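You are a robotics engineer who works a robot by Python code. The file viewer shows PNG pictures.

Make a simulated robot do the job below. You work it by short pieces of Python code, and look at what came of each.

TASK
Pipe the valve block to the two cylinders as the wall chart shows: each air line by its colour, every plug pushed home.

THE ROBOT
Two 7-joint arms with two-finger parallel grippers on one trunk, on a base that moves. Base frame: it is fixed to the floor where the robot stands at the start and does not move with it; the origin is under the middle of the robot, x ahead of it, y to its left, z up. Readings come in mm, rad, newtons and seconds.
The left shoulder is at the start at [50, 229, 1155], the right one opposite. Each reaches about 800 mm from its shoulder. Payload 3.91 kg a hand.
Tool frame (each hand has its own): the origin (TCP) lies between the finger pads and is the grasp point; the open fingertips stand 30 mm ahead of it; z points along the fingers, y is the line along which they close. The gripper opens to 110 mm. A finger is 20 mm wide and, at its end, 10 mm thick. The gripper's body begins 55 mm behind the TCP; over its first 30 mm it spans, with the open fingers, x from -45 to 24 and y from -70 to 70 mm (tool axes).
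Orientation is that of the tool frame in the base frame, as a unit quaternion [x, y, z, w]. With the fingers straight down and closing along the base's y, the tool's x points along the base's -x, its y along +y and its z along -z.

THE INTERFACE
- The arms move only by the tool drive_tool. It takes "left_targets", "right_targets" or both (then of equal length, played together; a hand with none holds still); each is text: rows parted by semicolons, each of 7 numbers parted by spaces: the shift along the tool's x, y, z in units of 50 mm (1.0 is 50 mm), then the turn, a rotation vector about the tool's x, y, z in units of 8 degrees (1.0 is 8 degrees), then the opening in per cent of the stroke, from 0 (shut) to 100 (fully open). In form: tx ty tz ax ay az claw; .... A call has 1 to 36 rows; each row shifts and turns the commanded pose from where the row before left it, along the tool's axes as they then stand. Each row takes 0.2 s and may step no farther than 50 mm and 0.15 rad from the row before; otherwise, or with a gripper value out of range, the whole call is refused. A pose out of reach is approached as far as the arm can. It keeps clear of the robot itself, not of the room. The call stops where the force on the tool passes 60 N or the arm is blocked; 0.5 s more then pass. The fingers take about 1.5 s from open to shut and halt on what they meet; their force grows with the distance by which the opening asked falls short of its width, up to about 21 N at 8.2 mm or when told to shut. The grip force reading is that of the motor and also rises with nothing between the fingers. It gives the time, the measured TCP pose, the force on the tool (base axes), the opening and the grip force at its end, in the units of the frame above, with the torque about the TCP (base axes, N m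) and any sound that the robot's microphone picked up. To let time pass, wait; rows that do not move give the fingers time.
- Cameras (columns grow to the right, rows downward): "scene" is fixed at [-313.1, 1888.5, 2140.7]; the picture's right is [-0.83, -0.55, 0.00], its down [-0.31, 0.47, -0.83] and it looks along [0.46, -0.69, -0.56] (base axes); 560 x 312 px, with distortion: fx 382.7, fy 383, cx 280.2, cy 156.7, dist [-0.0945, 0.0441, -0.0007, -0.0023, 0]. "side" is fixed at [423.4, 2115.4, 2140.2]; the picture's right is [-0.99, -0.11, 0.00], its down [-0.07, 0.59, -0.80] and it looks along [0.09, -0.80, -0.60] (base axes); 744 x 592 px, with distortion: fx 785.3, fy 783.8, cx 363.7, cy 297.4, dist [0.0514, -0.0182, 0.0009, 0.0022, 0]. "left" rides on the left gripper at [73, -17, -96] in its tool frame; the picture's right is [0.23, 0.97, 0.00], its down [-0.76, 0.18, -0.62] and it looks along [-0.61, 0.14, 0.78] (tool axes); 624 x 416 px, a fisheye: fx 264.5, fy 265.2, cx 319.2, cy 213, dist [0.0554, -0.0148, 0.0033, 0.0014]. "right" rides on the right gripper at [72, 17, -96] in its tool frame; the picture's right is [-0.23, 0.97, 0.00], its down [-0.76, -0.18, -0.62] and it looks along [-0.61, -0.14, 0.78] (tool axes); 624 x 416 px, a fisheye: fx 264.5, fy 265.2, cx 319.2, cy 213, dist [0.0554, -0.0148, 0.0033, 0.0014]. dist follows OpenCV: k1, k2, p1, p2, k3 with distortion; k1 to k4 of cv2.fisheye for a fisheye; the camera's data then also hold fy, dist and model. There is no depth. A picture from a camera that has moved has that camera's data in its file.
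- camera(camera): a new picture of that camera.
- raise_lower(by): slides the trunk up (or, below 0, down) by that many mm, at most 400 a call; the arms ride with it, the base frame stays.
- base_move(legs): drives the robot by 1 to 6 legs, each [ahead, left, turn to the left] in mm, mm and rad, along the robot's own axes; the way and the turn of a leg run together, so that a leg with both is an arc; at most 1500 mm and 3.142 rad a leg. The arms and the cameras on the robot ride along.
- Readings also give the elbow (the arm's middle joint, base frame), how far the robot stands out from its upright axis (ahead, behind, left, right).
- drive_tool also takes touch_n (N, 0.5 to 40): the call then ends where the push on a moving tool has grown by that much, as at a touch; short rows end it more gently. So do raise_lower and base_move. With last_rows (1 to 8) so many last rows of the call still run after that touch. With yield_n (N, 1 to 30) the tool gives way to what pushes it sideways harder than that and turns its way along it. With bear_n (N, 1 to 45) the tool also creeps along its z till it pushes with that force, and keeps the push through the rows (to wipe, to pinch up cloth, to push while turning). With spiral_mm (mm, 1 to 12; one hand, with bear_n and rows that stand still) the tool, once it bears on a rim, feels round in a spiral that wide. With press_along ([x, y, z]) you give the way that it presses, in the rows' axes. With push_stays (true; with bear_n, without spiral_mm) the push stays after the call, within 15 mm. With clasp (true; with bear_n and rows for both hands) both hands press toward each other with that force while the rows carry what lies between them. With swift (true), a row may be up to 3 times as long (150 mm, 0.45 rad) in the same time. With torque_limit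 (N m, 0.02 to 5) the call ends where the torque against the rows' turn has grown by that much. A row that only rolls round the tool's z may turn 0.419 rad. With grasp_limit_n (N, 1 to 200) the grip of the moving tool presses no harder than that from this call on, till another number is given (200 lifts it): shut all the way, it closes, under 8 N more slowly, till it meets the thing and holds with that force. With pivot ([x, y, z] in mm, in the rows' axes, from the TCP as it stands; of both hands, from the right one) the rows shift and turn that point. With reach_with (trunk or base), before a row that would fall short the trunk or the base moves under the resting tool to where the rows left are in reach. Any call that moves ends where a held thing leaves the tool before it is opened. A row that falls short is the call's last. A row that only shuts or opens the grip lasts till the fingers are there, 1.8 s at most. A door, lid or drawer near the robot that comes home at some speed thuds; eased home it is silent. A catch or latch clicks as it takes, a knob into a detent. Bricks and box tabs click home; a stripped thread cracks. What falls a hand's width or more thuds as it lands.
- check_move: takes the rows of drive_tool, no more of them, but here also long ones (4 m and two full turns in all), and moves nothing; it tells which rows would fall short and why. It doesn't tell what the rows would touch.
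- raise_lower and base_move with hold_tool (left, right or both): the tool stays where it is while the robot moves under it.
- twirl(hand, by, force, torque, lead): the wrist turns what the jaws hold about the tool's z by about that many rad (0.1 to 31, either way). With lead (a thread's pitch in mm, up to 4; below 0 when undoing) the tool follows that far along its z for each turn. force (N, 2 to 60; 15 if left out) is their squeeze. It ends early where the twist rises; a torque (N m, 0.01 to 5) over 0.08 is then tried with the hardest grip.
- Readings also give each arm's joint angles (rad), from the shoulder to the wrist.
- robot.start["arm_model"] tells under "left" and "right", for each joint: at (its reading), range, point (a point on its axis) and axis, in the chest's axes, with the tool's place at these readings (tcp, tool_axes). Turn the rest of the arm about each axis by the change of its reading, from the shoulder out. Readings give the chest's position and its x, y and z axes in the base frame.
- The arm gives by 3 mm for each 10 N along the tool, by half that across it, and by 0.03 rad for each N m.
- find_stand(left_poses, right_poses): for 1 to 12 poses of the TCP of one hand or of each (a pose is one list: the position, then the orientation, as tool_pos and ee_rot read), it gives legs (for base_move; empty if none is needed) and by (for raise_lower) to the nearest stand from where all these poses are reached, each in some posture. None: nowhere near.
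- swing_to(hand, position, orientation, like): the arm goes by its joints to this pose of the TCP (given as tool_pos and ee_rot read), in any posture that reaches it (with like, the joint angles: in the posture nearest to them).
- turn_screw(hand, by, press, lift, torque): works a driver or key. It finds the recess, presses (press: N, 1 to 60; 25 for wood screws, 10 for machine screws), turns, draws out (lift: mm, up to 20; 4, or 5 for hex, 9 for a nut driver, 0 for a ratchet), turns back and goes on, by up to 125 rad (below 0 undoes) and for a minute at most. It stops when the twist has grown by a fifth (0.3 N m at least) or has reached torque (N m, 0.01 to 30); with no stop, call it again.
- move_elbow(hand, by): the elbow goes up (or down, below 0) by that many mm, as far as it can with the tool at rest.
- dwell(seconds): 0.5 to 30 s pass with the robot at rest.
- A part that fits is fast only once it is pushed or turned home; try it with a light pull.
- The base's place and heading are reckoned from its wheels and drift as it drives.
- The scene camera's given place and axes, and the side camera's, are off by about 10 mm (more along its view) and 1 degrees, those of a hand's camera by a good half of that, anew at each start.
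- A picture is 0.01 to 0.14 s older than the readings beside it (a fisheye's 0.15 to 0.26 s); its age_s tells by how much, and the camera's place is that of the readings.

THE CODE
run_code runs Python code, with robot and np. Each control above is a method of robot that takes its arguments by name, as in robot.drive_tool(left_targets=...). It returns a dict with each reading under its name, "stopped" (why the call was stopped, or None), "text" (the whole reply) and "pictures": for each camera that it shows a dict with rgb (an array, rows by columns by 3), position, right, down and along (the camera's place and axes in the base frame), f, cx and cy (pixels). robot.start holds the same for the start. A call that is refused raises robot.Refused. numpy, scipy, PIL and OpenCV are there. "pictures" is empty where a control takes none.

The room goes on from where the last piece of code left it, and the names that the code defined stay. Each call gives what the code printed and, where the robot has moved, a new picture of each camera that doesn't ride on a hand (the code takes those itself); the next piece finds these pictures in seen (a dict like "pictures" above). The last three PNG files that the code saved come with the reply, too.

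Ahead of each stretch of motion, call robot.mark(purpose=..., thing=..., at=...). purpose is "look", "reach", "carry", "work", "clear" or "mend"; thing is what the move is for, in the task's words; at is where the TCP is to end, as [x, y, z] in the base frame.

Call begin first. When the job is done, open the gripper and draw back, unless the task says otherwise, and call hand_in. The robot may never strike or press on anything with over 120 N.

Request:
begin()

```text
The code runs in /workdir/runs/start0.
clock: 0.0
left_tool_pos: [317.3, 155.2, 1255.0]
left_ee_rot: [-0.001, 1.0, -0.001, 0.0]
left_contact_force: [0.7, -1.5, 0.0]
left_ft_torque: [0.0, 0.04, -0.02]
left_width: 110.1
left_grasp_force: 0.1
left_joint angles: [2.194, 0.696, -1.314, 1.843, -0.869, 2.011, -1.765]
left_elbow: [250.1, 413.3, 1301.4]
right_tool_pos: [394.3, -134.8, 1240.0]
right_ee_rot: [0.0, 1.0, 0.001, -0.001]
right_contact_force: [-0.5, 1.0, -0.9]
right_ft_torque: [-0.04, 0.03, 0.01]
right_width: 110.0
right_grasp_force: 0.1
right_joint angles: [2.089, 0.569, -1.356, 1.618, -1.065, 2.011, -1.929]
right_elbow: [284.1, -380.6, 1292.5]
trunk travel left (down, up): [-375.0, 128.0]
robot x, y, heading: [-1.5, -1.7, -0.003]
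stands out: [439.0, 295.0, 479.0, 446.0]
chest position: [-0.2, -1.5, 1154.8]
chest axes: [[1.0, 0.0, 0.0], [0.0, 1.0, 0.0], [0.0, 0.0, 1.0]]
at 0 s; pictures: scene, side
```

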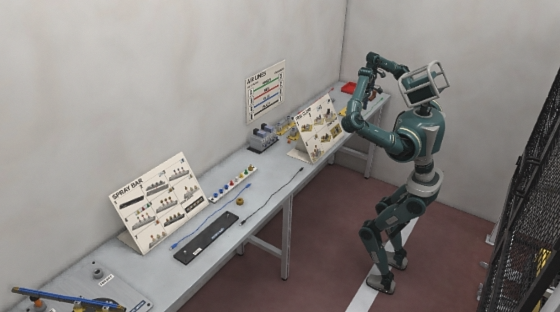

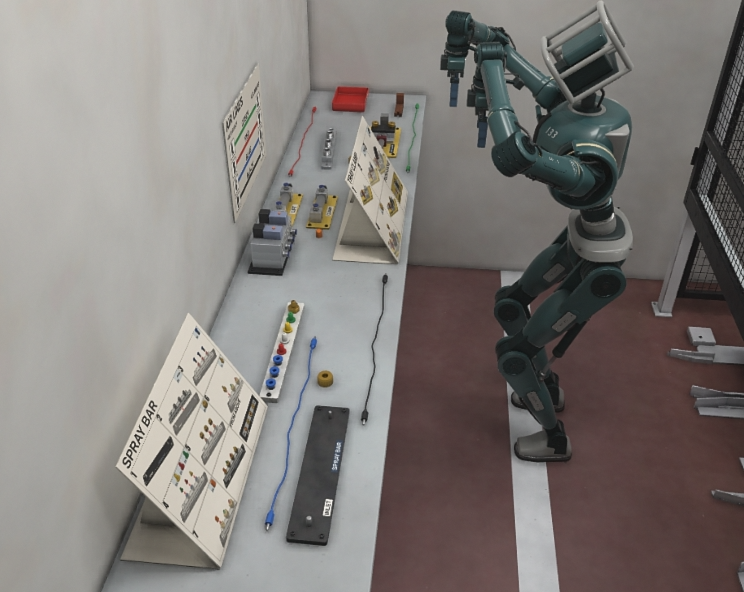

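```python
from PIL import Image
import cv2, os
print(robot.start.keys())
pics={}
for c in ['scene','side','left','right']:
    r=robot.camera(camera=c)
    p=r['pictures'][c]; pics[c]=p
    print(c,{k:v for k,v in p.items() if k!='rgb'})
def save(name,rgb,s=1,box=None):
    im=Image.fromarray(rgb)
    if box: im=im.crop(box)
    if s!=1: im=im.resize((int(im.width*s),int(im.height*s)),Image.LANCZOS)
    im.save(name)
save('a.png',pics['left']['rgb'],2)
save('b.png',pics['right']['rgb'],2)
save('c.png',pics['side']['rgb'],4,(200,50,450,300))
print(robot.start['arm_model'])
```

```text
dict_keys(['stopped', 'text', 'clock', 'left_tool_pos', 'left_ee_rot', 'left_contact_force', 'left_ft_torque', 'left_width', 'left_grasp_force', 'left_joint angles', 'left_elbow', 'right_tool_pos', 'right_ee_rot', 'right_contact_force', 'right_ft_torque', 'right_width', 'right_grasp_force', 'right_joint angles', 'right_elbow', 'trunk travel left (down, up)', 'robot x, y, heading', 'stands out', 'chest position', 'chest axes', 'pictures', 'arm_model'])
scene {'position': array([-313.1, 1888.5, 2140.7]), 'right': array([-0.8328, -0.5535,  0.    ]), 'down': array([-0.3119,  0.4693, -0.8261]), 'along': array([ 0.4573, -0.688 , -0.5635]), 'f': 382.7, 'cx': 280.2, 'cy': 156.7, 'fy': 383.0, 'dist': array([-0.0945,  0.0441, -0.0007, -0.0023,  0.    ]), 'model': 'radial', 'age_s': 0.048}
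side {'position': array([ 423.4, 2115.4, 2140.2]), 'right': array([-0.9937, -0.1117,  0.    ]), 'down': array([-0.0666,  0.5922, -0.8031]), 'along': array([ 0.0897, -0.798 , -0.5959]), 'f': 785.3, 'cx': 363.7, 'cy': 297.4, 'fy': 783.8, 'dist': array([ 0.0514, -0.0182,  0.0009,  0.0022,  0.    ]), 'model': 'radial', 'age_s': 0.037}
left {'position': array([ 242.9,  137.9, 1351.3]), 'right': array([-0.2292,  0.9734, -0.0011]), 'down': array([0.7596, 0.1796, 0.6252]), 'along': array([ 0.6087,  0.1425, -0.7805]), 'f': 264.5, 'cx': 319.2, 'cy': 213.0, 'fy': 265.2, 'dist': array([ 0.0554, -0.0148,  0.0033,  0.0014]), 'model': 'fisheye', 'age_s': 0.229}
right {'position': array([ 320.7, -119.1, 1335.9]), 'right': array([ 2.298e-01,  9.733e-01, -5.000e-04]), 'down': array([ 0.7622, -0.1797,  0.622 ]), 'along': array([ 0.6052, -0.1432, -0.7831]), 'f': 264.5, 'cx': 319.2, 'cy': 213.0, 'fy': 265.2, 'dist': array([ 0.0554, -0.0148,  0.0033,  0.0014]), 'model': 'fisheye', 'age_s': 0.233}
{'left': {'at': [2.1937, 0.69604, -1.31458, 1.84254, -0.86952, 2.00992, -1.76418], 'range': [[-1.15192, 2.96706], [-0.40143, 2.56563], [-2.56563, 2.56563], [0.03491, 2.51327], [-2.86234, 2.86234], [-2.00713, 2.00713], [-3.00197, 3.00197]], 'point': [[50.0, 164.6, 0.0], [50.0, 229.0, 0.0], [108.0, 288.6, 41.6], [250.3, 412.9, 150.1], [281.1, 336.1, 202.8], [316.9, 155.1, 289.8], [317.0, 155.0, 234.8]], 'axis': [[0.0, -1.0, 0.0], [-0.5834, 0.0, 0.8122], [-0.6233, -0.6411, -0.4477], [0.6963, -0.1944, -0.6909], [-0.1756, 0.8872, -0.4266], [0.981, 0.1942, 0.0002], [-0.0005, 0.0015, 1.0]], 'slides': [False, False, False, False, False, False, False], 'tcp': [317.0, 154.8, 99.8], 'tool_axes': [[-1.0, -0.002, -0.0004], [-0.002, 1.0, -0.0015], [0.0005, -0.0015, -1.0]]}, 'right': {'at': [2.08968, 0.56898, -1.35682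, 1.61705, -1.06465, 2.00992, -1.92824], 'range': [[-1.15192, 2.96706], [-0.40143, 2.56563], [-2.56563, 2.56563], [0.03491, 2.51327], [-2.86234, 2.86234], [-2.00713, 2.00713], [-3.00197, 3.00197]], 'point': [[50.0, -164.6, 0.0], [50.0, -229.0, 0.0], [118.0, -279.1, 38.9], [283.8, -379.5, 138.4], [329.3, -308.2, 188.0], [394.1, -135.4, 274.9], [394.0, -135.3, 219.9]], 'axis': [[0.0, -1.0, 0.0], [0.4959, 0.0, -0.8684], [0.7316, -0.5387, 0.4178], [-0.5839, -0.179, 0.7918], [0.3176, 0.8473, 0.4257], [-0.9365, 0.3506, 0.0009], [-0.0006, 0.0009, -1.0]], 'slides': [False, False, False, False, False, False, False], 'tcp': [393.9, -135.2, 84.9], 'tool_axes': [[-1.0, 0.0008, 0.0006], [0.0008, 1.0, 0.0009], [-0.0006, 0.0009, -1.0]]}}
at 0 s; pictures: a.png, b.png, c.png
```

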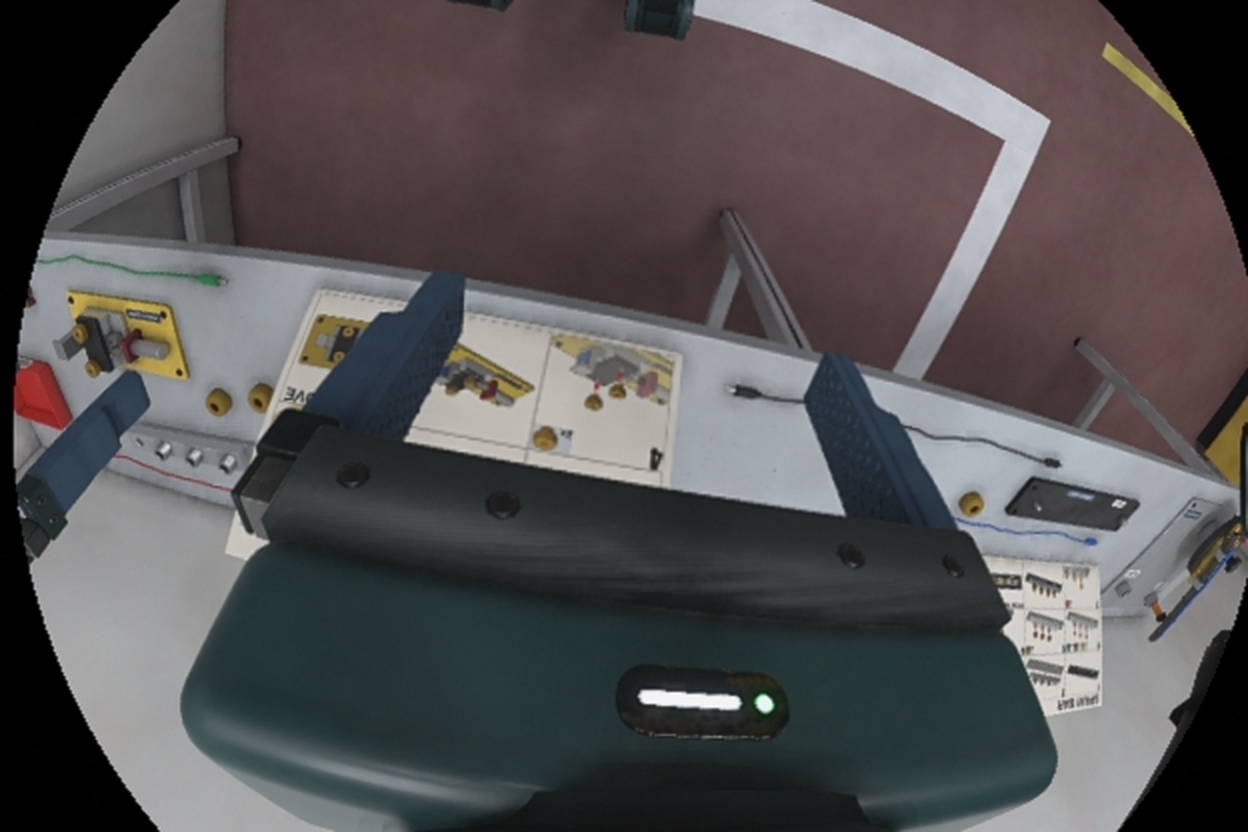

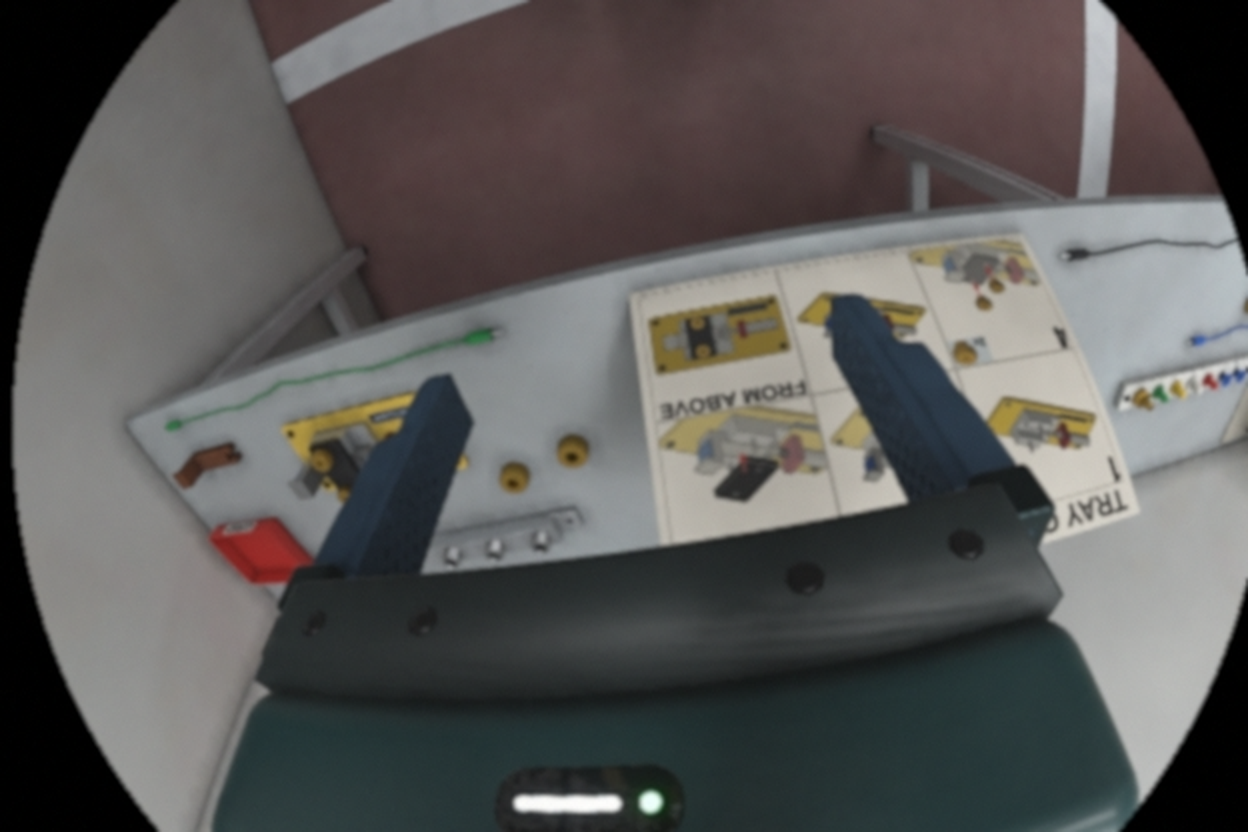

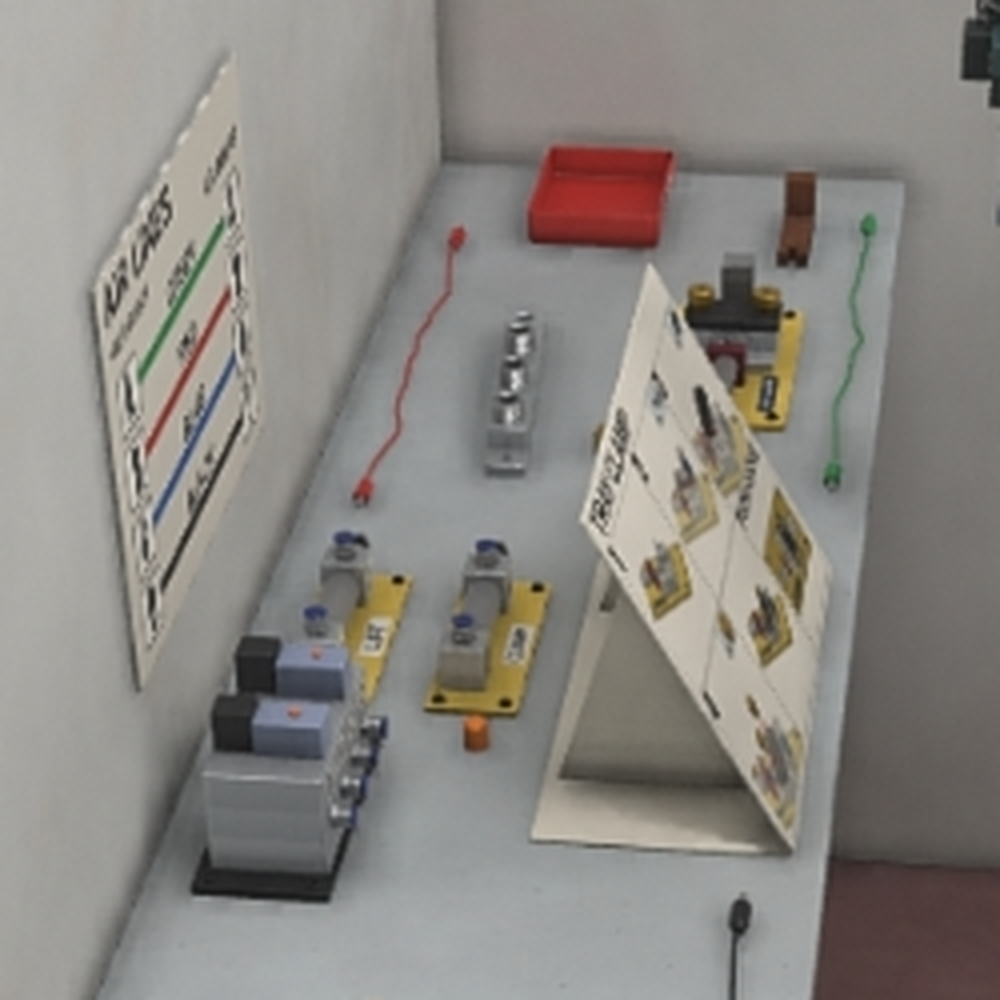

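```python
from scipy.spatial.transform import Rotation as Rot
def ray(p,u,v):
    K=np.array([[p['f'],0,p['cx']],[0,p['fy'],p['cy']],[0,0,1.]])
    pt=np.array([[[u,v]]],float)
    if p['model']=='fisheye':
        x=(u-p['cx'])/p['f']; y=(v-p['cy'])/p['fy']; rd=np.hypot(x,y); k=p['dist']; th=rd
        for i in range(30):
            f=th*(1+k[0]*th**2+k[1]*th**4+k[2]*th**6+k[3]*th**8)-rd
            df=1+3*k[0]*th**2+5*k[1]*th**4+7*k[2]*th**6+9*k[3]*th**8
            th-=f/df
        s=np.sin(th)/max(rd,1e-9); d=np.array([x*s,y*s,np.cos(th)])
    else:
        x,y=cv2.undistortPoints(pt,K,np.array(p['dist']))[0,0]; d=np.array([x,y,1.])
    R=np.stack([p['right'],p['down'],p['along']],1)
    d=R@d
    return np.array(p['position'],float),d/np.linalg.norm(d)
def proj(p,X):
    X=np.atleast_2d(np.array(X,float))
    R=np.stack([p['right'],p['down'],p['along']],1)
    c=(X-p['position'])@R
    if p['model']=='fisheye':
        r=np.hypot(c[:,0],c[:,1]); th=np.arctan2(r,c[:,2]); k=p['dist']
        rd=th*(1+k[0]*th**2+k[1]*th**4+k[2]*th**6+k[3]*th**8)
        s=rd/np.maximum(r,1e-9)
        out=np.stack([p['cx']+p['f']*c[:,0]*s,p['cy']+p['fy']*c[:,1]*s],1)
    else:
        K=np.array([[p['f'],0,p['cx']],[0,p['fy'],p['cy']],[0,0,1.]])
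        out=cv2.projectPoints(c,np.zeros(3),np.zeros(3),K,np.array(p['dist']))[0][:,0]
    return out if len(out)>1 else out[0]
def onz(p,u,v,z):
    o,d=ray(p,u,v); return o+d*(z-o[2])/d[2]
def onx(p,u,v,x):
    o,d=ray(p,u,v); return o+d*(x-o[0])/d[0]
def tri(*obs):
    A=np.zeros((3,3));b=np.zeros(3);L=[]
    for p,u,v in obs:
        o,d=ray(p,u,v); M=np.eye(3)-np.outer(d,d); A+=M;b+=M@o;L.append((o,M))
    X=np.linalg.solve(A,b)
    return X.round(1),[round(float(np.linalg.norm(M@(X-o))),1) for o,M in L]
np.set_printoptions(suppress=True,precision=2,linewidth=150)
P0=dict(pics)
save('a.png',pics['scene']['rgb'],7,(220,50,380,190))
save('b.png',pics['side']['rgb'],4,(220,250,440,570))
save('c.png',pics['side']['rgb'],9,(235,165,355,285))
```

```text
at 0 s; pictures: a.png, b.png, c.png
```

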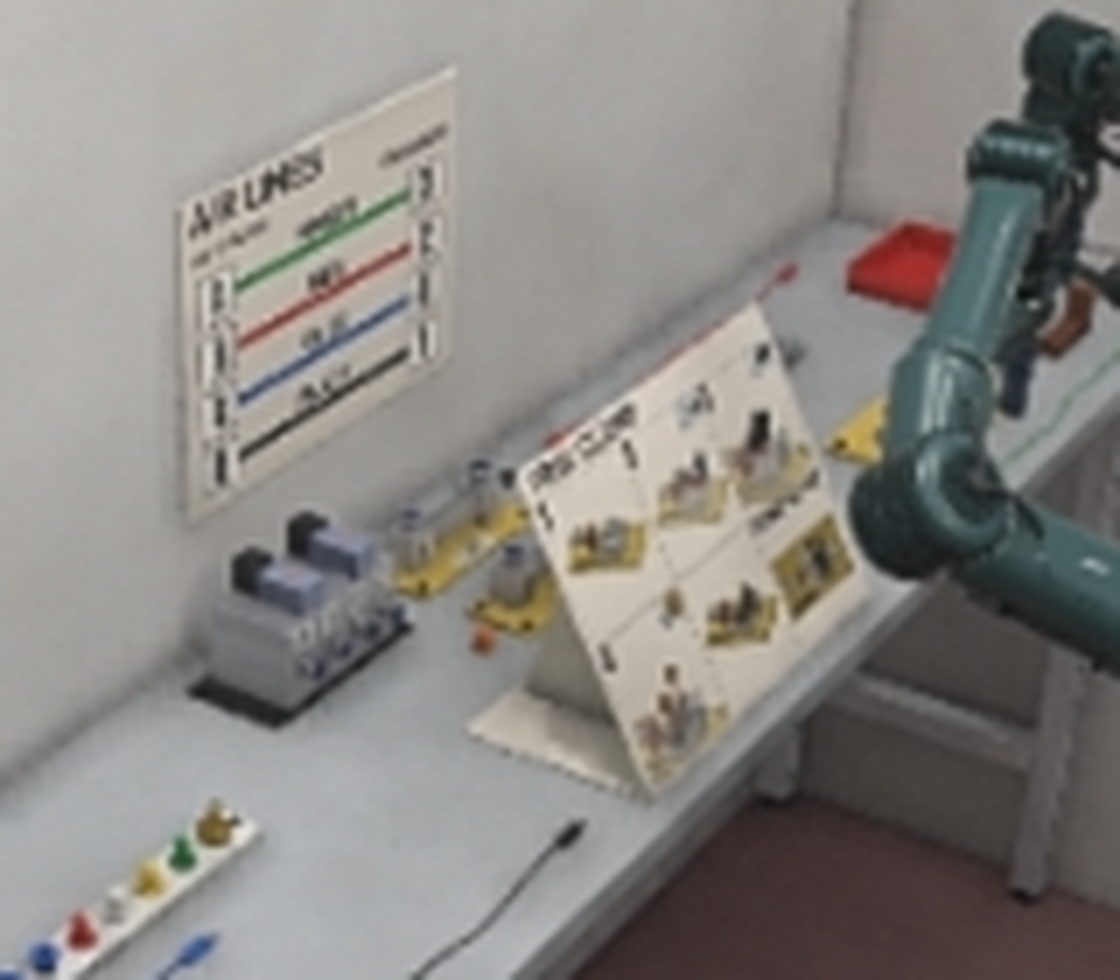

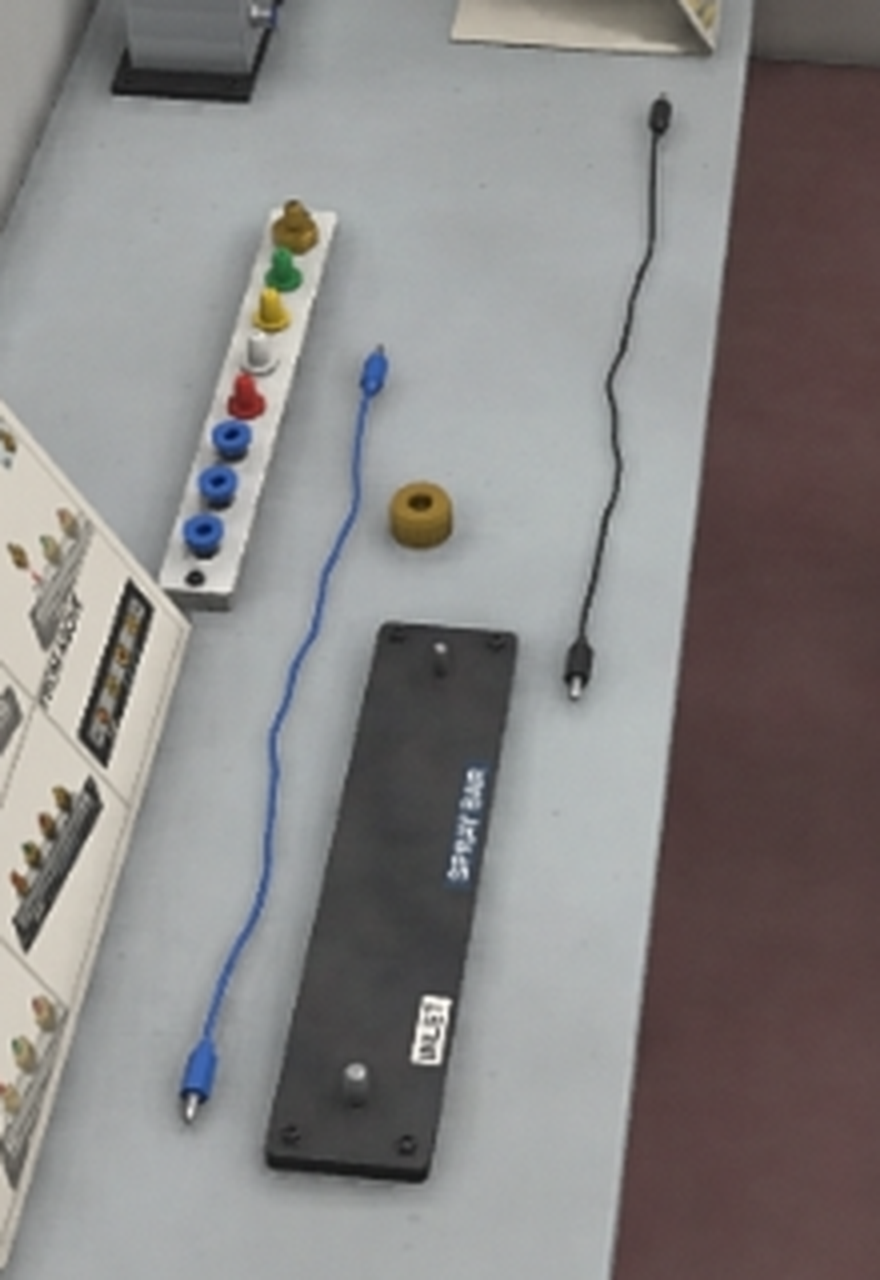

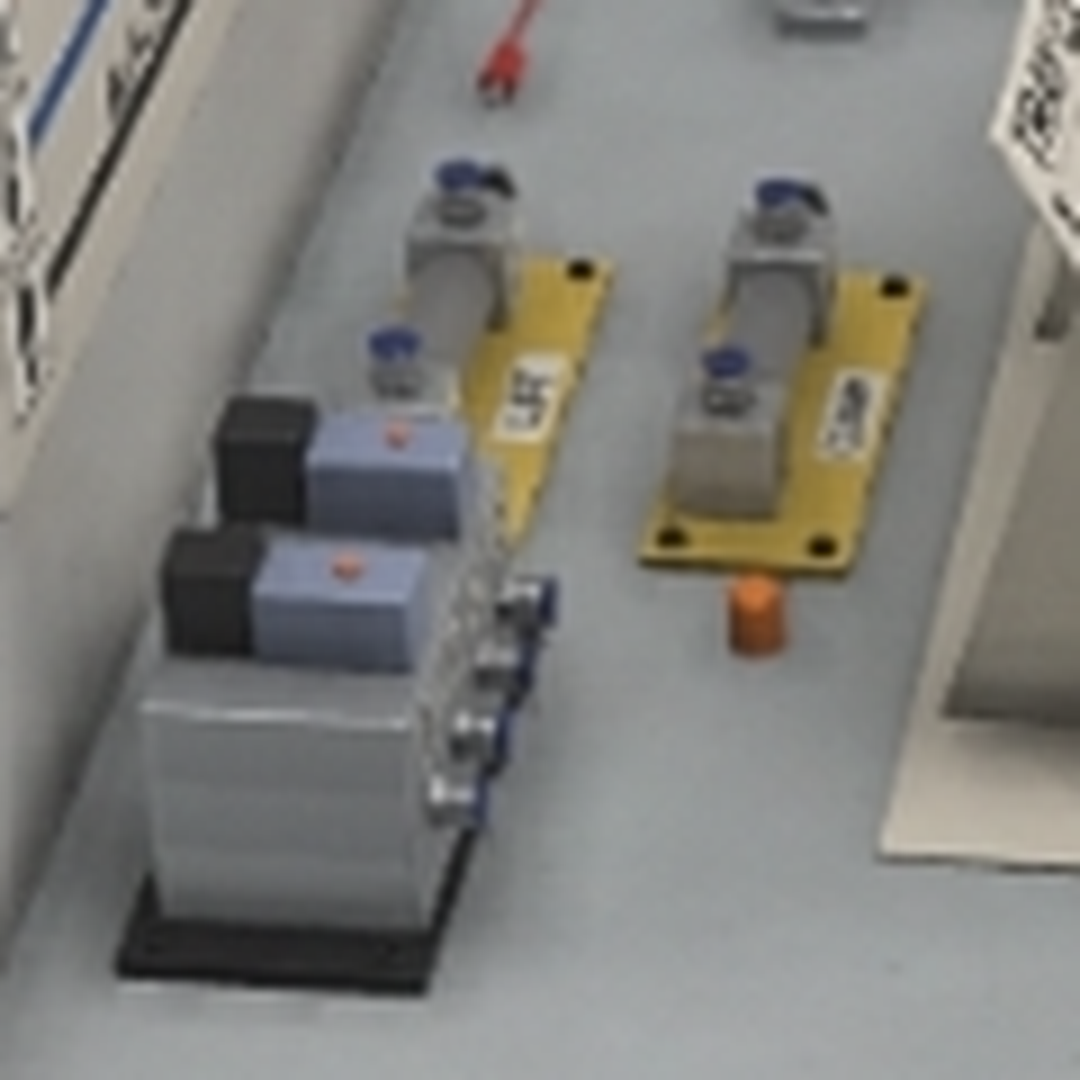

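```python
S=P0['scene'];D=P0['side'];L=P0['left'];R=P0['right']
def sc(u,v): return (S,220+u/7-.5+.5/7,50+v/7-.5+.5/7)
def sb(u,v): return (D,220+u/4-.375,250+v/4-.375)
def s9(u,v): return (D,235+u/9-.444,165+v/9-.444)
def s4(u,v): return (D,200+u/4-.375,50+v/4-.375)
def l2(u,v): return (L,u/2-.25,v/2-.25)
def r2(u,v): return (R,u/2-.25,v/2-.25)
print('black plug',tri(sc(570,835),sb(660,116),l2(745,392),r2(1076,254)))
print('card near front',tri(sc(652,797),sb(714,50),l2(682,353),r2(1022,235)))
print('card far front',tri(s4(832,570),l2(320,290),r2(631,295)))
print('card top near',tri(sc(518,472),s4(582,520),r2(1139,512)))
print('card top far',tri(sc(757,302),s4(651,263),l2(227,553)))
print('card back near',tri(sc(467,732),s4(531,838)))
print('orange',tri(sc(484,640),s9(756,618)))
print('block base corner',tri(sc(280,724),s9(428,990)))
print('block base corner',tri(sc(190,690),s9(118,975)))
print('green plug',tri(s4(832,476),l2(208,280),r2(480,336)))
print('green plug2',tri(s4(869,224),r2(175,426)))
print('red plug',tri(s4(363,490),sc(555,440)))
print('red plug2',tri(s4(458,238),sc(787,272)))
print('blue plug',tri(sb(375,372),sc(200,947),r2(1200,341)))
print('lift port near',tri(s9(394,343),sc(410,518)))
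print('lift port far',tri(s9(459,175),sc(480,467)))
print('clamp port near',tri(s9(727,360),sc(513,551)))
print('valve near',tri(s9(478,805),sc(313,668)))
print('valve far',tri(s9(545,600),sc(398,615)))
print('chart',tri(s4(92,283),sc(178,205)),tri(s4(232,50),sc(455,68)),tri(s4(140,688),sc(192,522)),tri(s4(268,425),sc(450,360)))
```

```text
black plug (array([563.3, 334.8, 856.5]), [15.7, 19.8, 10.6, 3.5])
card near front (array([532.5, 249.6, 856.7]), [17.1, 20.4, 12.2, 3.1])
card far front (array([ 527.7, -170.2,  865.5]), [13.1, 14.8, 5.6])
card top near (array([ 683.4,  246.8, 1119.3]), [13.6, 14.6, 1.3])
card top far (array([ 683.6, -172.9, 1111.5]), [16.7, 23.8, 7.6])
card back near (array([719.6, 264.9, 867.6]), [17.0, 17.0])
orange (array([778.7, 145.7, 878. ]), [16.6, 16.6])
block base corner (array([847.7, 362.5, 876.9]), [12.1, 12.1])
block base corner (array([946.1, 361.2, 874.8]), [11.5, 11.5])
green plug (array([ 536.6, -335.6,  863.9]), [16.1, 14.4, 5.3])
green plug2 (array([ 538.6, -884.2,  866.7]), [12.7, 12.7])
red plug (array([ 936.6, -237.5,  870.7]), [20.0, 20.0])
red plug2 (array([ 941.1, -769.6,  865.3]), [25.6, 25.6])
blue plug (array([720.5, 631.3, 864.5]), [12.5, 12.0, 2.5])
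lift port near (array([914.4,  62.8, 924.8]), [18.6, 18.6])
lift port far (array([916.3, -61.5, 922.4]), [18.5, 18.5])
clamp port near (array([799.5,  65. , 927. ]), [18.5, 18.5])
valve near (array([835.4, 329.2, 922.5]), [14.0, 14.0])
valve far (array([839.3, 193.9, 909.4]), [17.5, 17.5])
chart (array([ 989.8,  288.9, 1293.7]), [13.7, 13.7]) (array([ 990.9, -126.9, 1289.4]), [18.9, 18.9]) (array([986.9, 296.1, 999.8]), [11.8, 11.8]) (array([ 982.7, -108.9,  996.6]), [15.9, 15.9])
at 0 s; pictures: none, as the robot has not moved
```

```python
save('a.png',P0['side']['rgb'],8,(425,0,545,160))
save('b.png',P0['scene']['rgb'],6,(330,40,470,300))
save('c.png',P0['side']['rgb'],3,(400,100,680,480))
for h in ['left','right']:
    t=np.array(robot.start[h+'_tool_pos'])
    for s in (1,-1):
        X=t+[0,60*s,-30]
        print(h,s,proj(D,X),(proj(D,X)-[425,0]+.5)*8, proj(S,X), (proj(P0[h],X)+.5)*2)
```

```text
left 1 [485.77 150.59] [ 490.15 1208.71] [358.2  112.79] [831.11 398.77]
left -1 [485.32 131.05] [ 486.53 1052.44] [367.29 104.12] [427.74 317.7 ]
right 1 [457.59 109.96] [264.71 883.66] [366.03  92.2 ] [857.76 317.07]
right -1 [458.31  94.03] [270.49 756.22] [373.82  85.26] [451.65 398.42]
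at 0 s; pictures: a.png, b.png, c.png
```

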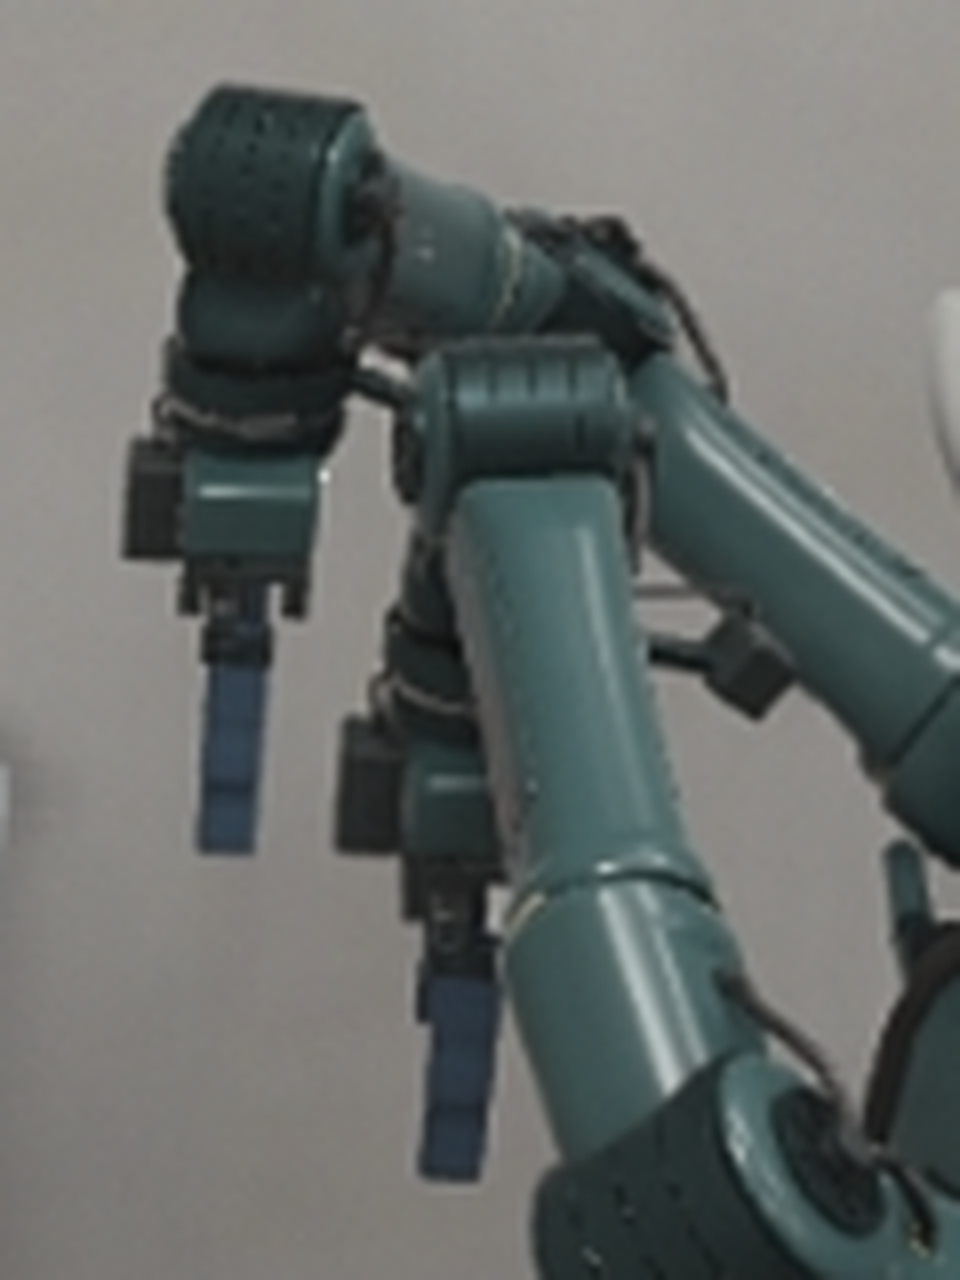

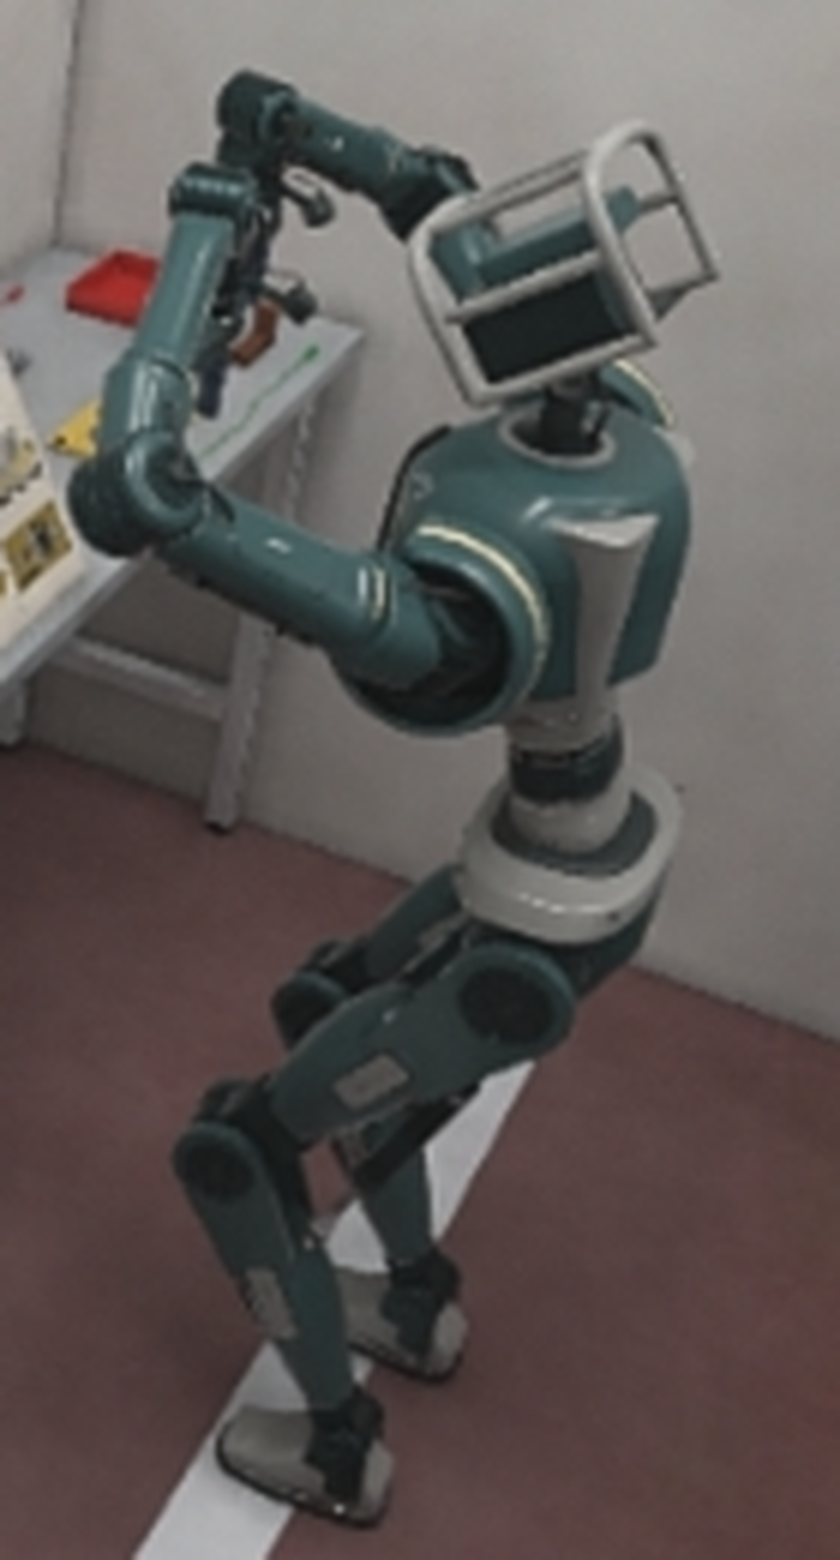

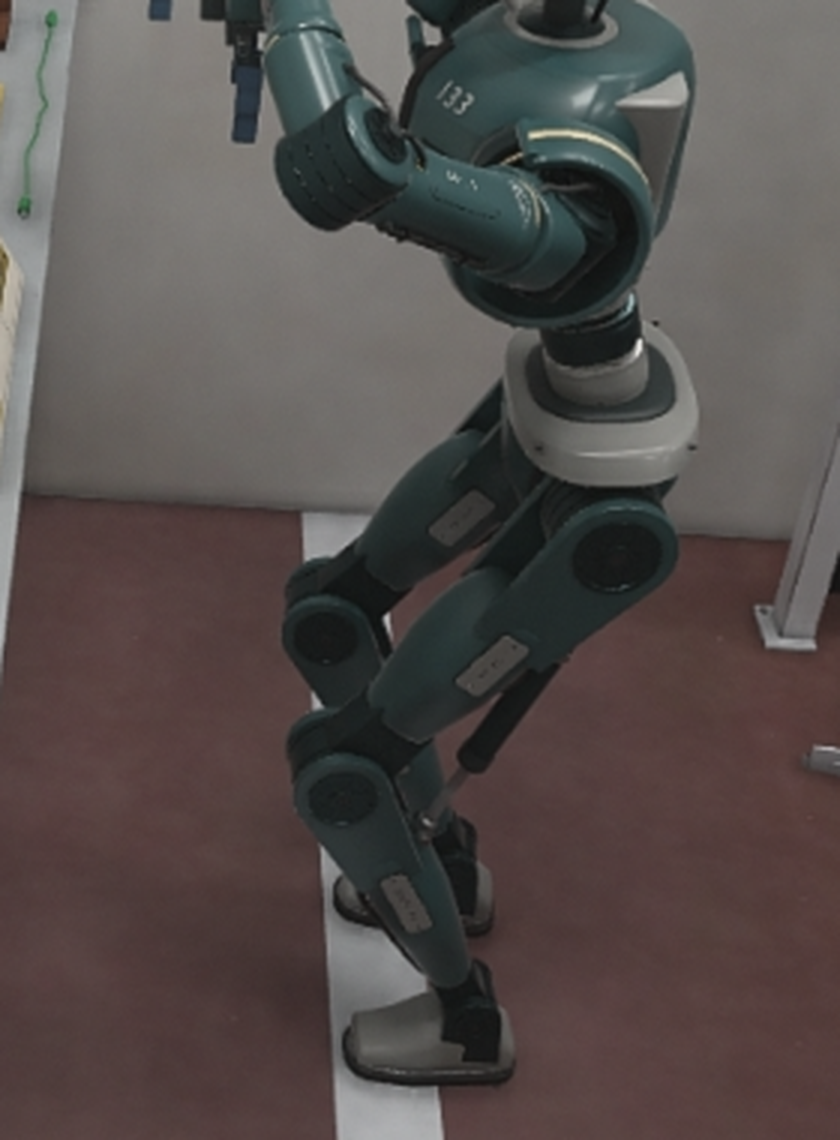

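```python
def avg(c,n=6):
    ps=[robot.camera(camera=c)['pictures'][c] for i in range(n)]
    p=dict(ps[-1]); p['rgb']=np.mean([q['rgb'].astype(float) for q in ps],0).round().astype(np.uint8); p['cam']=c
    return p
def zoom(name,p,box,s,gamma=1.0,marks=None,grid=10):
    from PIL import ImageDraw
    rgb=p['rgb'] if isinstance(p,dict) else p
    rgb=(255*(rgb/255.)**gamma).astype(np.uint8)
    im=Image.fromarray(rgb).crop(box); im=im.resize((im.width*s,im.height*s),Image.BICUBIC)
    d=ImageDraw.Draw(im)
    if grid:
        for u in range(-(-box[0]//grid)*grid,box[2],grid):
            x=(u-box[0]+.5)*s; d.line([x,0,x,6],fill='yellow'); d.text((x+2,6),str(u),fill='yellow')
        for v in range(-(-box[1]//grid)*grid,box[3],grid):
            y=(v-box[1]+.5)*s; d.line([0,y,6,y],fill='yellow'); d.text((8,y-5),str(v),fill='yellow')
    if marks is not None:
        for u,v in np.atleast_2d(marks):
            x=(u-box[0]+.5)*s;y=(v-box[1]+.5)*s
            d.ellipse([x-2,y-2,x+2,y+2],fill='magenta')
    if name: im.save(name)
    return im
def hcat(name,ims):
    W=sum(i.width for i in ims);H=max(i.height for i in ims); o=Image.new('RGB',(W,H));x=0
    for i in ims: o.paste(i,(x,0));x+=i.width
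    o.save(name)
P0={c:avg(c) for c in P0}
S=P0['scene'];D=P0['side'];L=P0['left'];R=P0['right']
st0=robot.start
for h,nm in (('left','a.png'),('right','b.png')):
    Rm=Rot.from_quat(st0[h+'_ee_rot']).as_matrix();t=np.array(st0[h+'_tool_pos'])
    pts=[t+Rm@[x,y,30] for x in (10,-10) for y in (-65,-55,55,65)]
    m=proj(P0[h],pts);print(m)
    if h=='left': hcat(nm,[zoom(None,L,(150,120,250,230),7,.6,m),zoom(None,L,(390,160,490,270),7,.6,m)])
    else: hcat(nm,[zoom(None,R,(150,175,250,295),7,.6,m),zoom(None,R,(400,135,500,255),7,.6,m)])
```

```text
[[204.82 140.91]
 [222.33 143.73]
 [414.69 183.39]
 [429.02 186.99]
 [204.98 172.48]
 [221.33 175.34]
 [401.34 209.74]
 [415.13 212.59]]
[[211.31 186.8 ]
 [225.79 183.14]
 [419.46 143.03]
 [436.98 140.2 ]
 [225.24 212.62]
 [239.17 209.72]
 [420.36 174.85]
 [436.71 171.97]]
at 0 s; pictures: a.png, b.png
```

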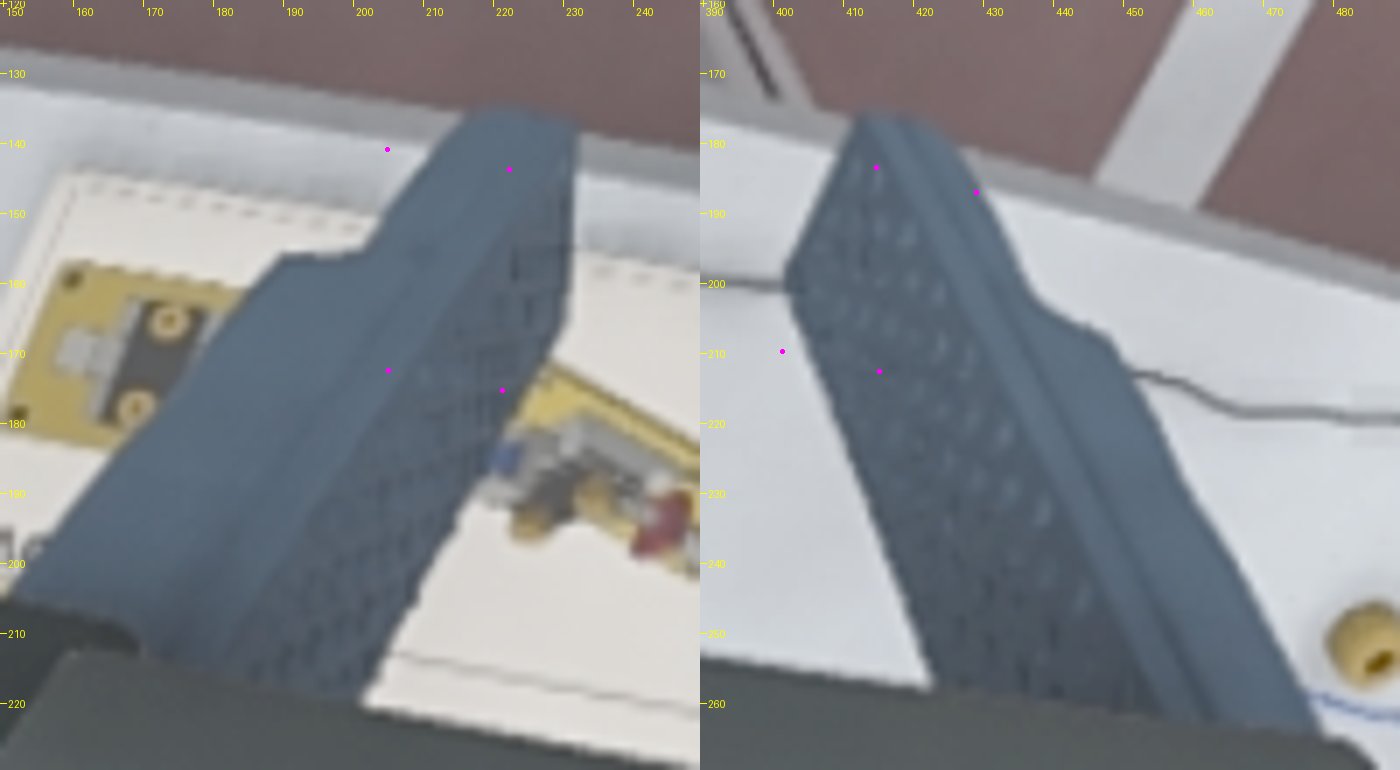

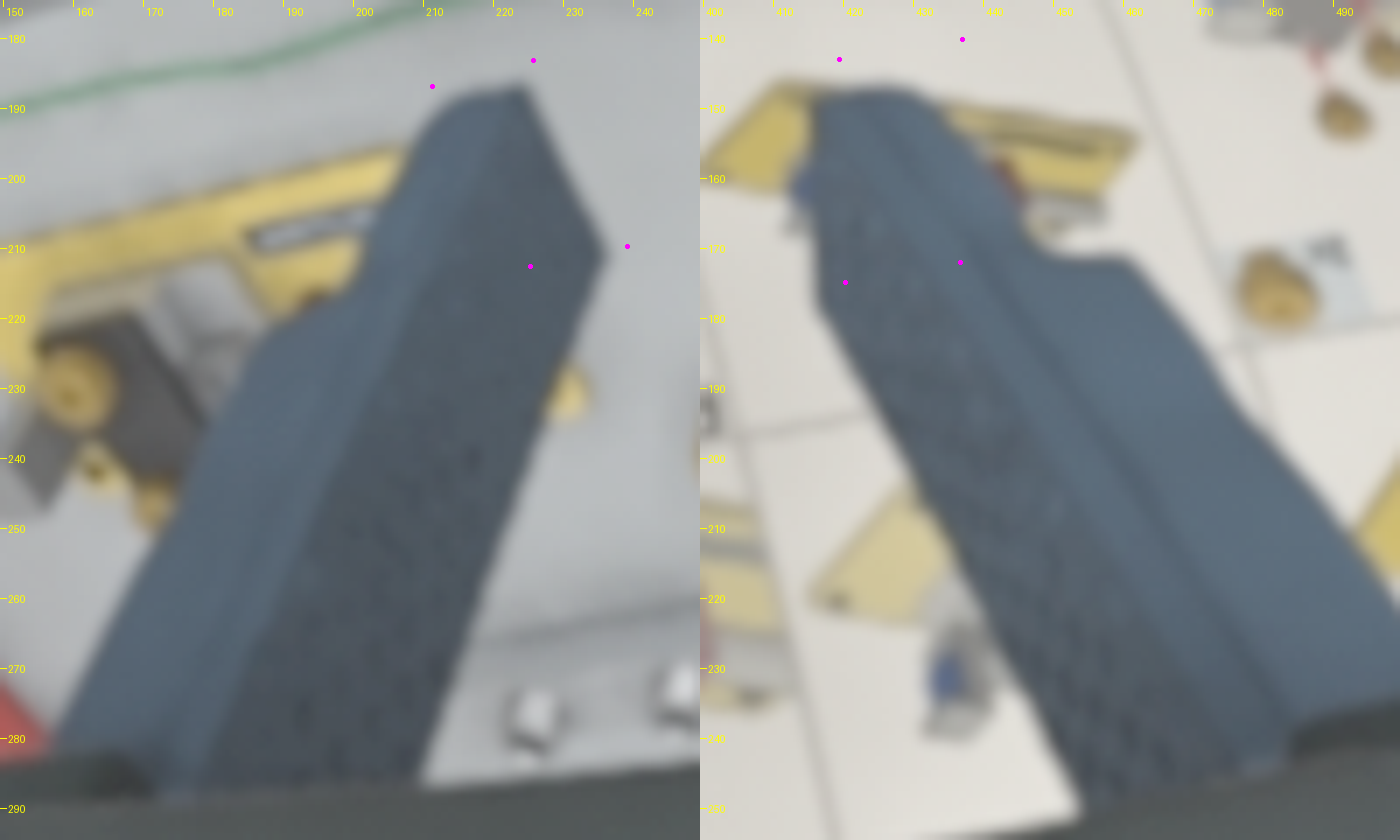

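```python
from scipy.optimize import least_squares
CAMS=['scene','side','left','right']
CAL={c:np.zeros(6) for c in CAMS}
def corr(p,cal=None,shift=None):
    c=CAL[p['cam']] if cal is None else cal
    Rm=np.stack([p['right'],p['down'],p['along']],1)
    U,_,Vt=np.linalg.svd(Rm);Rm=U@Vt
    q=dict(p); q['position']=p['position']+Rm@c[:3]
    Rn=Rm@Rot.from_rotvec(np.radians(c[3:])).as_matrix()
    if shift is not None:
        Z=Rot.from_euler('z',shift[2],degrees=True).as_matrix(); c0=np.array([*p.get('base',(0,0))[:2],0.])
        q['position']=Z@(q['position']-c0)+c0+[shift[0],shift[1],0]; Rn=Z@Rn
    q['right'],q['down'],q['along']=Rn.T
    return q
OBS={}   # name -> list of (pic,u,v,sigma)
FIX=[]   # (pic,X,u,v,sigma)
def add(name,*obs,s=1.0):
    for o in obs: OBS.setdefault(name,[]).append((o[0],o[1],o[2],s))
def toolpt(st,h,v): return np.array(st[h+'_tool_pos'])+Rot.from_quat(st[h+'_ee_rot']).apply(v)
for h,P,l in (('left',L,[(10,-55,232.3,137),(-10,-55,230.3,166),(10,55,412.5,175.5),(-10,55,401.3,199.5)]),('right',R,[(10,-55,224.5,186.5),(-10,-55,236.2,211.2),(10,55,415,147.3),(-10,55,416.3,178.3)])):
    for x,y,u,v in l: FIX.append((P,toolpt(st0,h,[x,y,30]),u,v,0.8))
FIX.append((D,toolpt(st0,'left',[0,65,30]),425+448/8-.5,1180/8-.5,0.6))
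FIX.append((D,toolpt(st0,'right',[0,65,30]),425+226/8-.5,853/8-.5,0.6))
FIX.append((S,toolpt(st0,'left',[0,63,30]),330+206/6-.5,40+415/6-.5,0.8))
add('blackA',sc(570,835),sb(660,116),l2(745,392),r2(1076,254))
add('blackB',sb(579,664),l2(1052,462))
add('cardNF',sc(652,797),sb(714,50),l2(682,353),r2(1022,235))
add('cardFF',s4(832,570),l2(320,290),r2(631,295))
add('cardTN',sc(518,472),s4(582,520),r2(1139,512))
add('cardTF',sc(757,302),s4(651,263),l2(227,553))
add('cardBN',sc(467,732),s4(531,838))
add('orange',sc(484,640),s9(756,618))
add('blk1',sc(280,724),s9(428,990)); add('blk2',sc(190,690),s9(118,975))
add('greenA',s4(832,476),l2(208,280),r2(480,336)); add('greenB',s4(869,224),r2(175,426),(S,330+311/6-.5,40+353/6-.5))
add('redA',s4(363,490),sc(555,440)); add('redB',s4(458,238),sc(787,272))
add('blueA',sb(375,372),sc(200,947),r2(1200,341)); add('blueB',sb(198,1072),l2(1091,541))
add('liftN',s9(394,343),sc(410,518)); add('liftF',s9(459,175),sc(480,467)); add('clampN',s9(727,360),sc(513,551))
add('v1',s9(478,805),sc(313,668)); add('v4',s9(545,600),sc(398,615))
add('ch1',s4(92,283),sc(178,205));add('ch2',s4(232,50),sc(455,68));add('ch3',s4(140,688),sc(192,522));add('ch4',s4(268,425),sc(450,360))
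add('nut',sb(421,515),l2(972,503),(S,240,201))
add('corner',s4(905,181),r2(128,421),(S,330+365/6-.5,40+331/6-.5))
PTS={};SH={}
def bundle(verbose=True):
    names=[n for n in OBS if len(OBS[n])>1]
    stands=sorted({o[0].get('stand',0) for n in names for o in OBS[n]}-{0})
    x0=np.concatenate([CAL[c] for c in CAMS]+[SH.get(s,np.zeros(3)) for s in stands]+[PTS[n] if n in PTS else tri(*[(corr(o[0]),o[1],o[2]) for o in OBS[n]])[0] for n in names])
    ns=24+3*len(stands)
    def f(x,rep=False):
        cal={c:x[6*i:6*i+6] for i,c in enumerate(CAMS)}; sh={s:x[24+3*i:27+3*i] for i,s in enumerate(stands)}
        cache={}
        def C(p):
            if id(p) not in cache: cache[id(p)]=corr(p,cal[p['cam']],sh.get(p.get('stand',0)))
            return cache[id(p)]
        r=[]
        for c in CAMS: r+=list(cal[c]/(np.array([8,8,14,.8,.8,.8]) if c in CAMS[:2] else np.array([4,4,6,.5,.5,.5])))
        for s in stands: r+=list(sh[s]/[10,10,.7])
        for p,X,u,v,s in FIX:
            e=(proj(corr(p,cal[p['cam']]),X)-[u,v]); r+=list(e/s)
            if rep and np.hypot(*e)>2*s: print('fix',p['cam'],e)
        for i,n in enumerate(names):
            X=x[ns+3*i:ns+3*i+3]
            for p,u,v,s in OBS[n]:
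                e=proj(C(p),X)-[u,v]; r+=list(e/s)
                if rep and np.hypot(*e)>2*s: print(n,p['cam'],p.get('id'),e)
        return np.array(r)
    s=least_squares(f,x0,loss='soft_l1',f_scale=2,x_scale='jac',max_nfev=30)
    for i,c in enumerate(CAMS): CAL[c]=s.x[6*i:6*i+6]
    for i,c in enumerate(stands): SH[c]=s.x[24+3*i:27+3*i]
    for i,n in enumerate(names): PTS[n]=s.x[ns+3*i:ns+3*i+3]
    f(s.x,True); print('rms',np.sqrt(np.mean(s.fun**2)),CAL,SH)
    if verbose:
        for n in names: print(n,PTS[n].round(1))
bundle()
```

```text
fix scene [-8.04  7.39]
rms 1.1081409244742546 {'scene': array([-2.11, 10.21,  1.5 ,  0.6 ,  0.46, -0.72]), 'side': array([ 3.26, -4.39, -7.55, -0.46,  0.2 ,  0.18]), 'left': array([-1.54,  6.22, -8.93, -0.07, -0.29,  0.09]), 'right': array([ 0.57, -0.93, -2.16,  0.23,  0.49, -0.26])} {}
blackA [554.5 332.6 863. ]
blackB [553.5 869.  864.9]
cardNF [523.3 247.5 863.6]
cardFF [ 524.5 -170.1  860.8]
cardTN [ 672.2  246.9 1122.9]
cardTF [ 671.  -169.4 1122.3]
cardBN [713.3 248.  860.2]
orange [771.7 130.5 871.9]
blk1 [842.4 346.8 866.5]
blk2 [942.1 344.6 863.3]
greenA [ 531.3 -333.8  862. ]
greenB [ 527.9 -854.2  867.6]
redA [ 928.5 -251.6  868. ]
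redB [ 929.9 -779.4  867.9]
blueA [707.7 633.  868.3]
blueB [ 709.8 1167.1  867.5]
liftN [908.3  47.  920.6]
liftF [908.8 -75.1 919.4]
clampN [792.1  50.8 923.5]
v1 [829.7 314.2 914.7]
v4 [833.4 177.5 903.5]
ch1 [ 981.1  285.2 1295.5]
ch2 [ 979.1 -125.4 1295.6]
ch3 [981.2 283.8 993.1]
ch4 [ 973.5 -116.9  995.3]
nut [659.  762.2 870. ]
corner [ 495.9 -971.9  863.2]
at 0 s; pictures: none, as the robot has not moved
```

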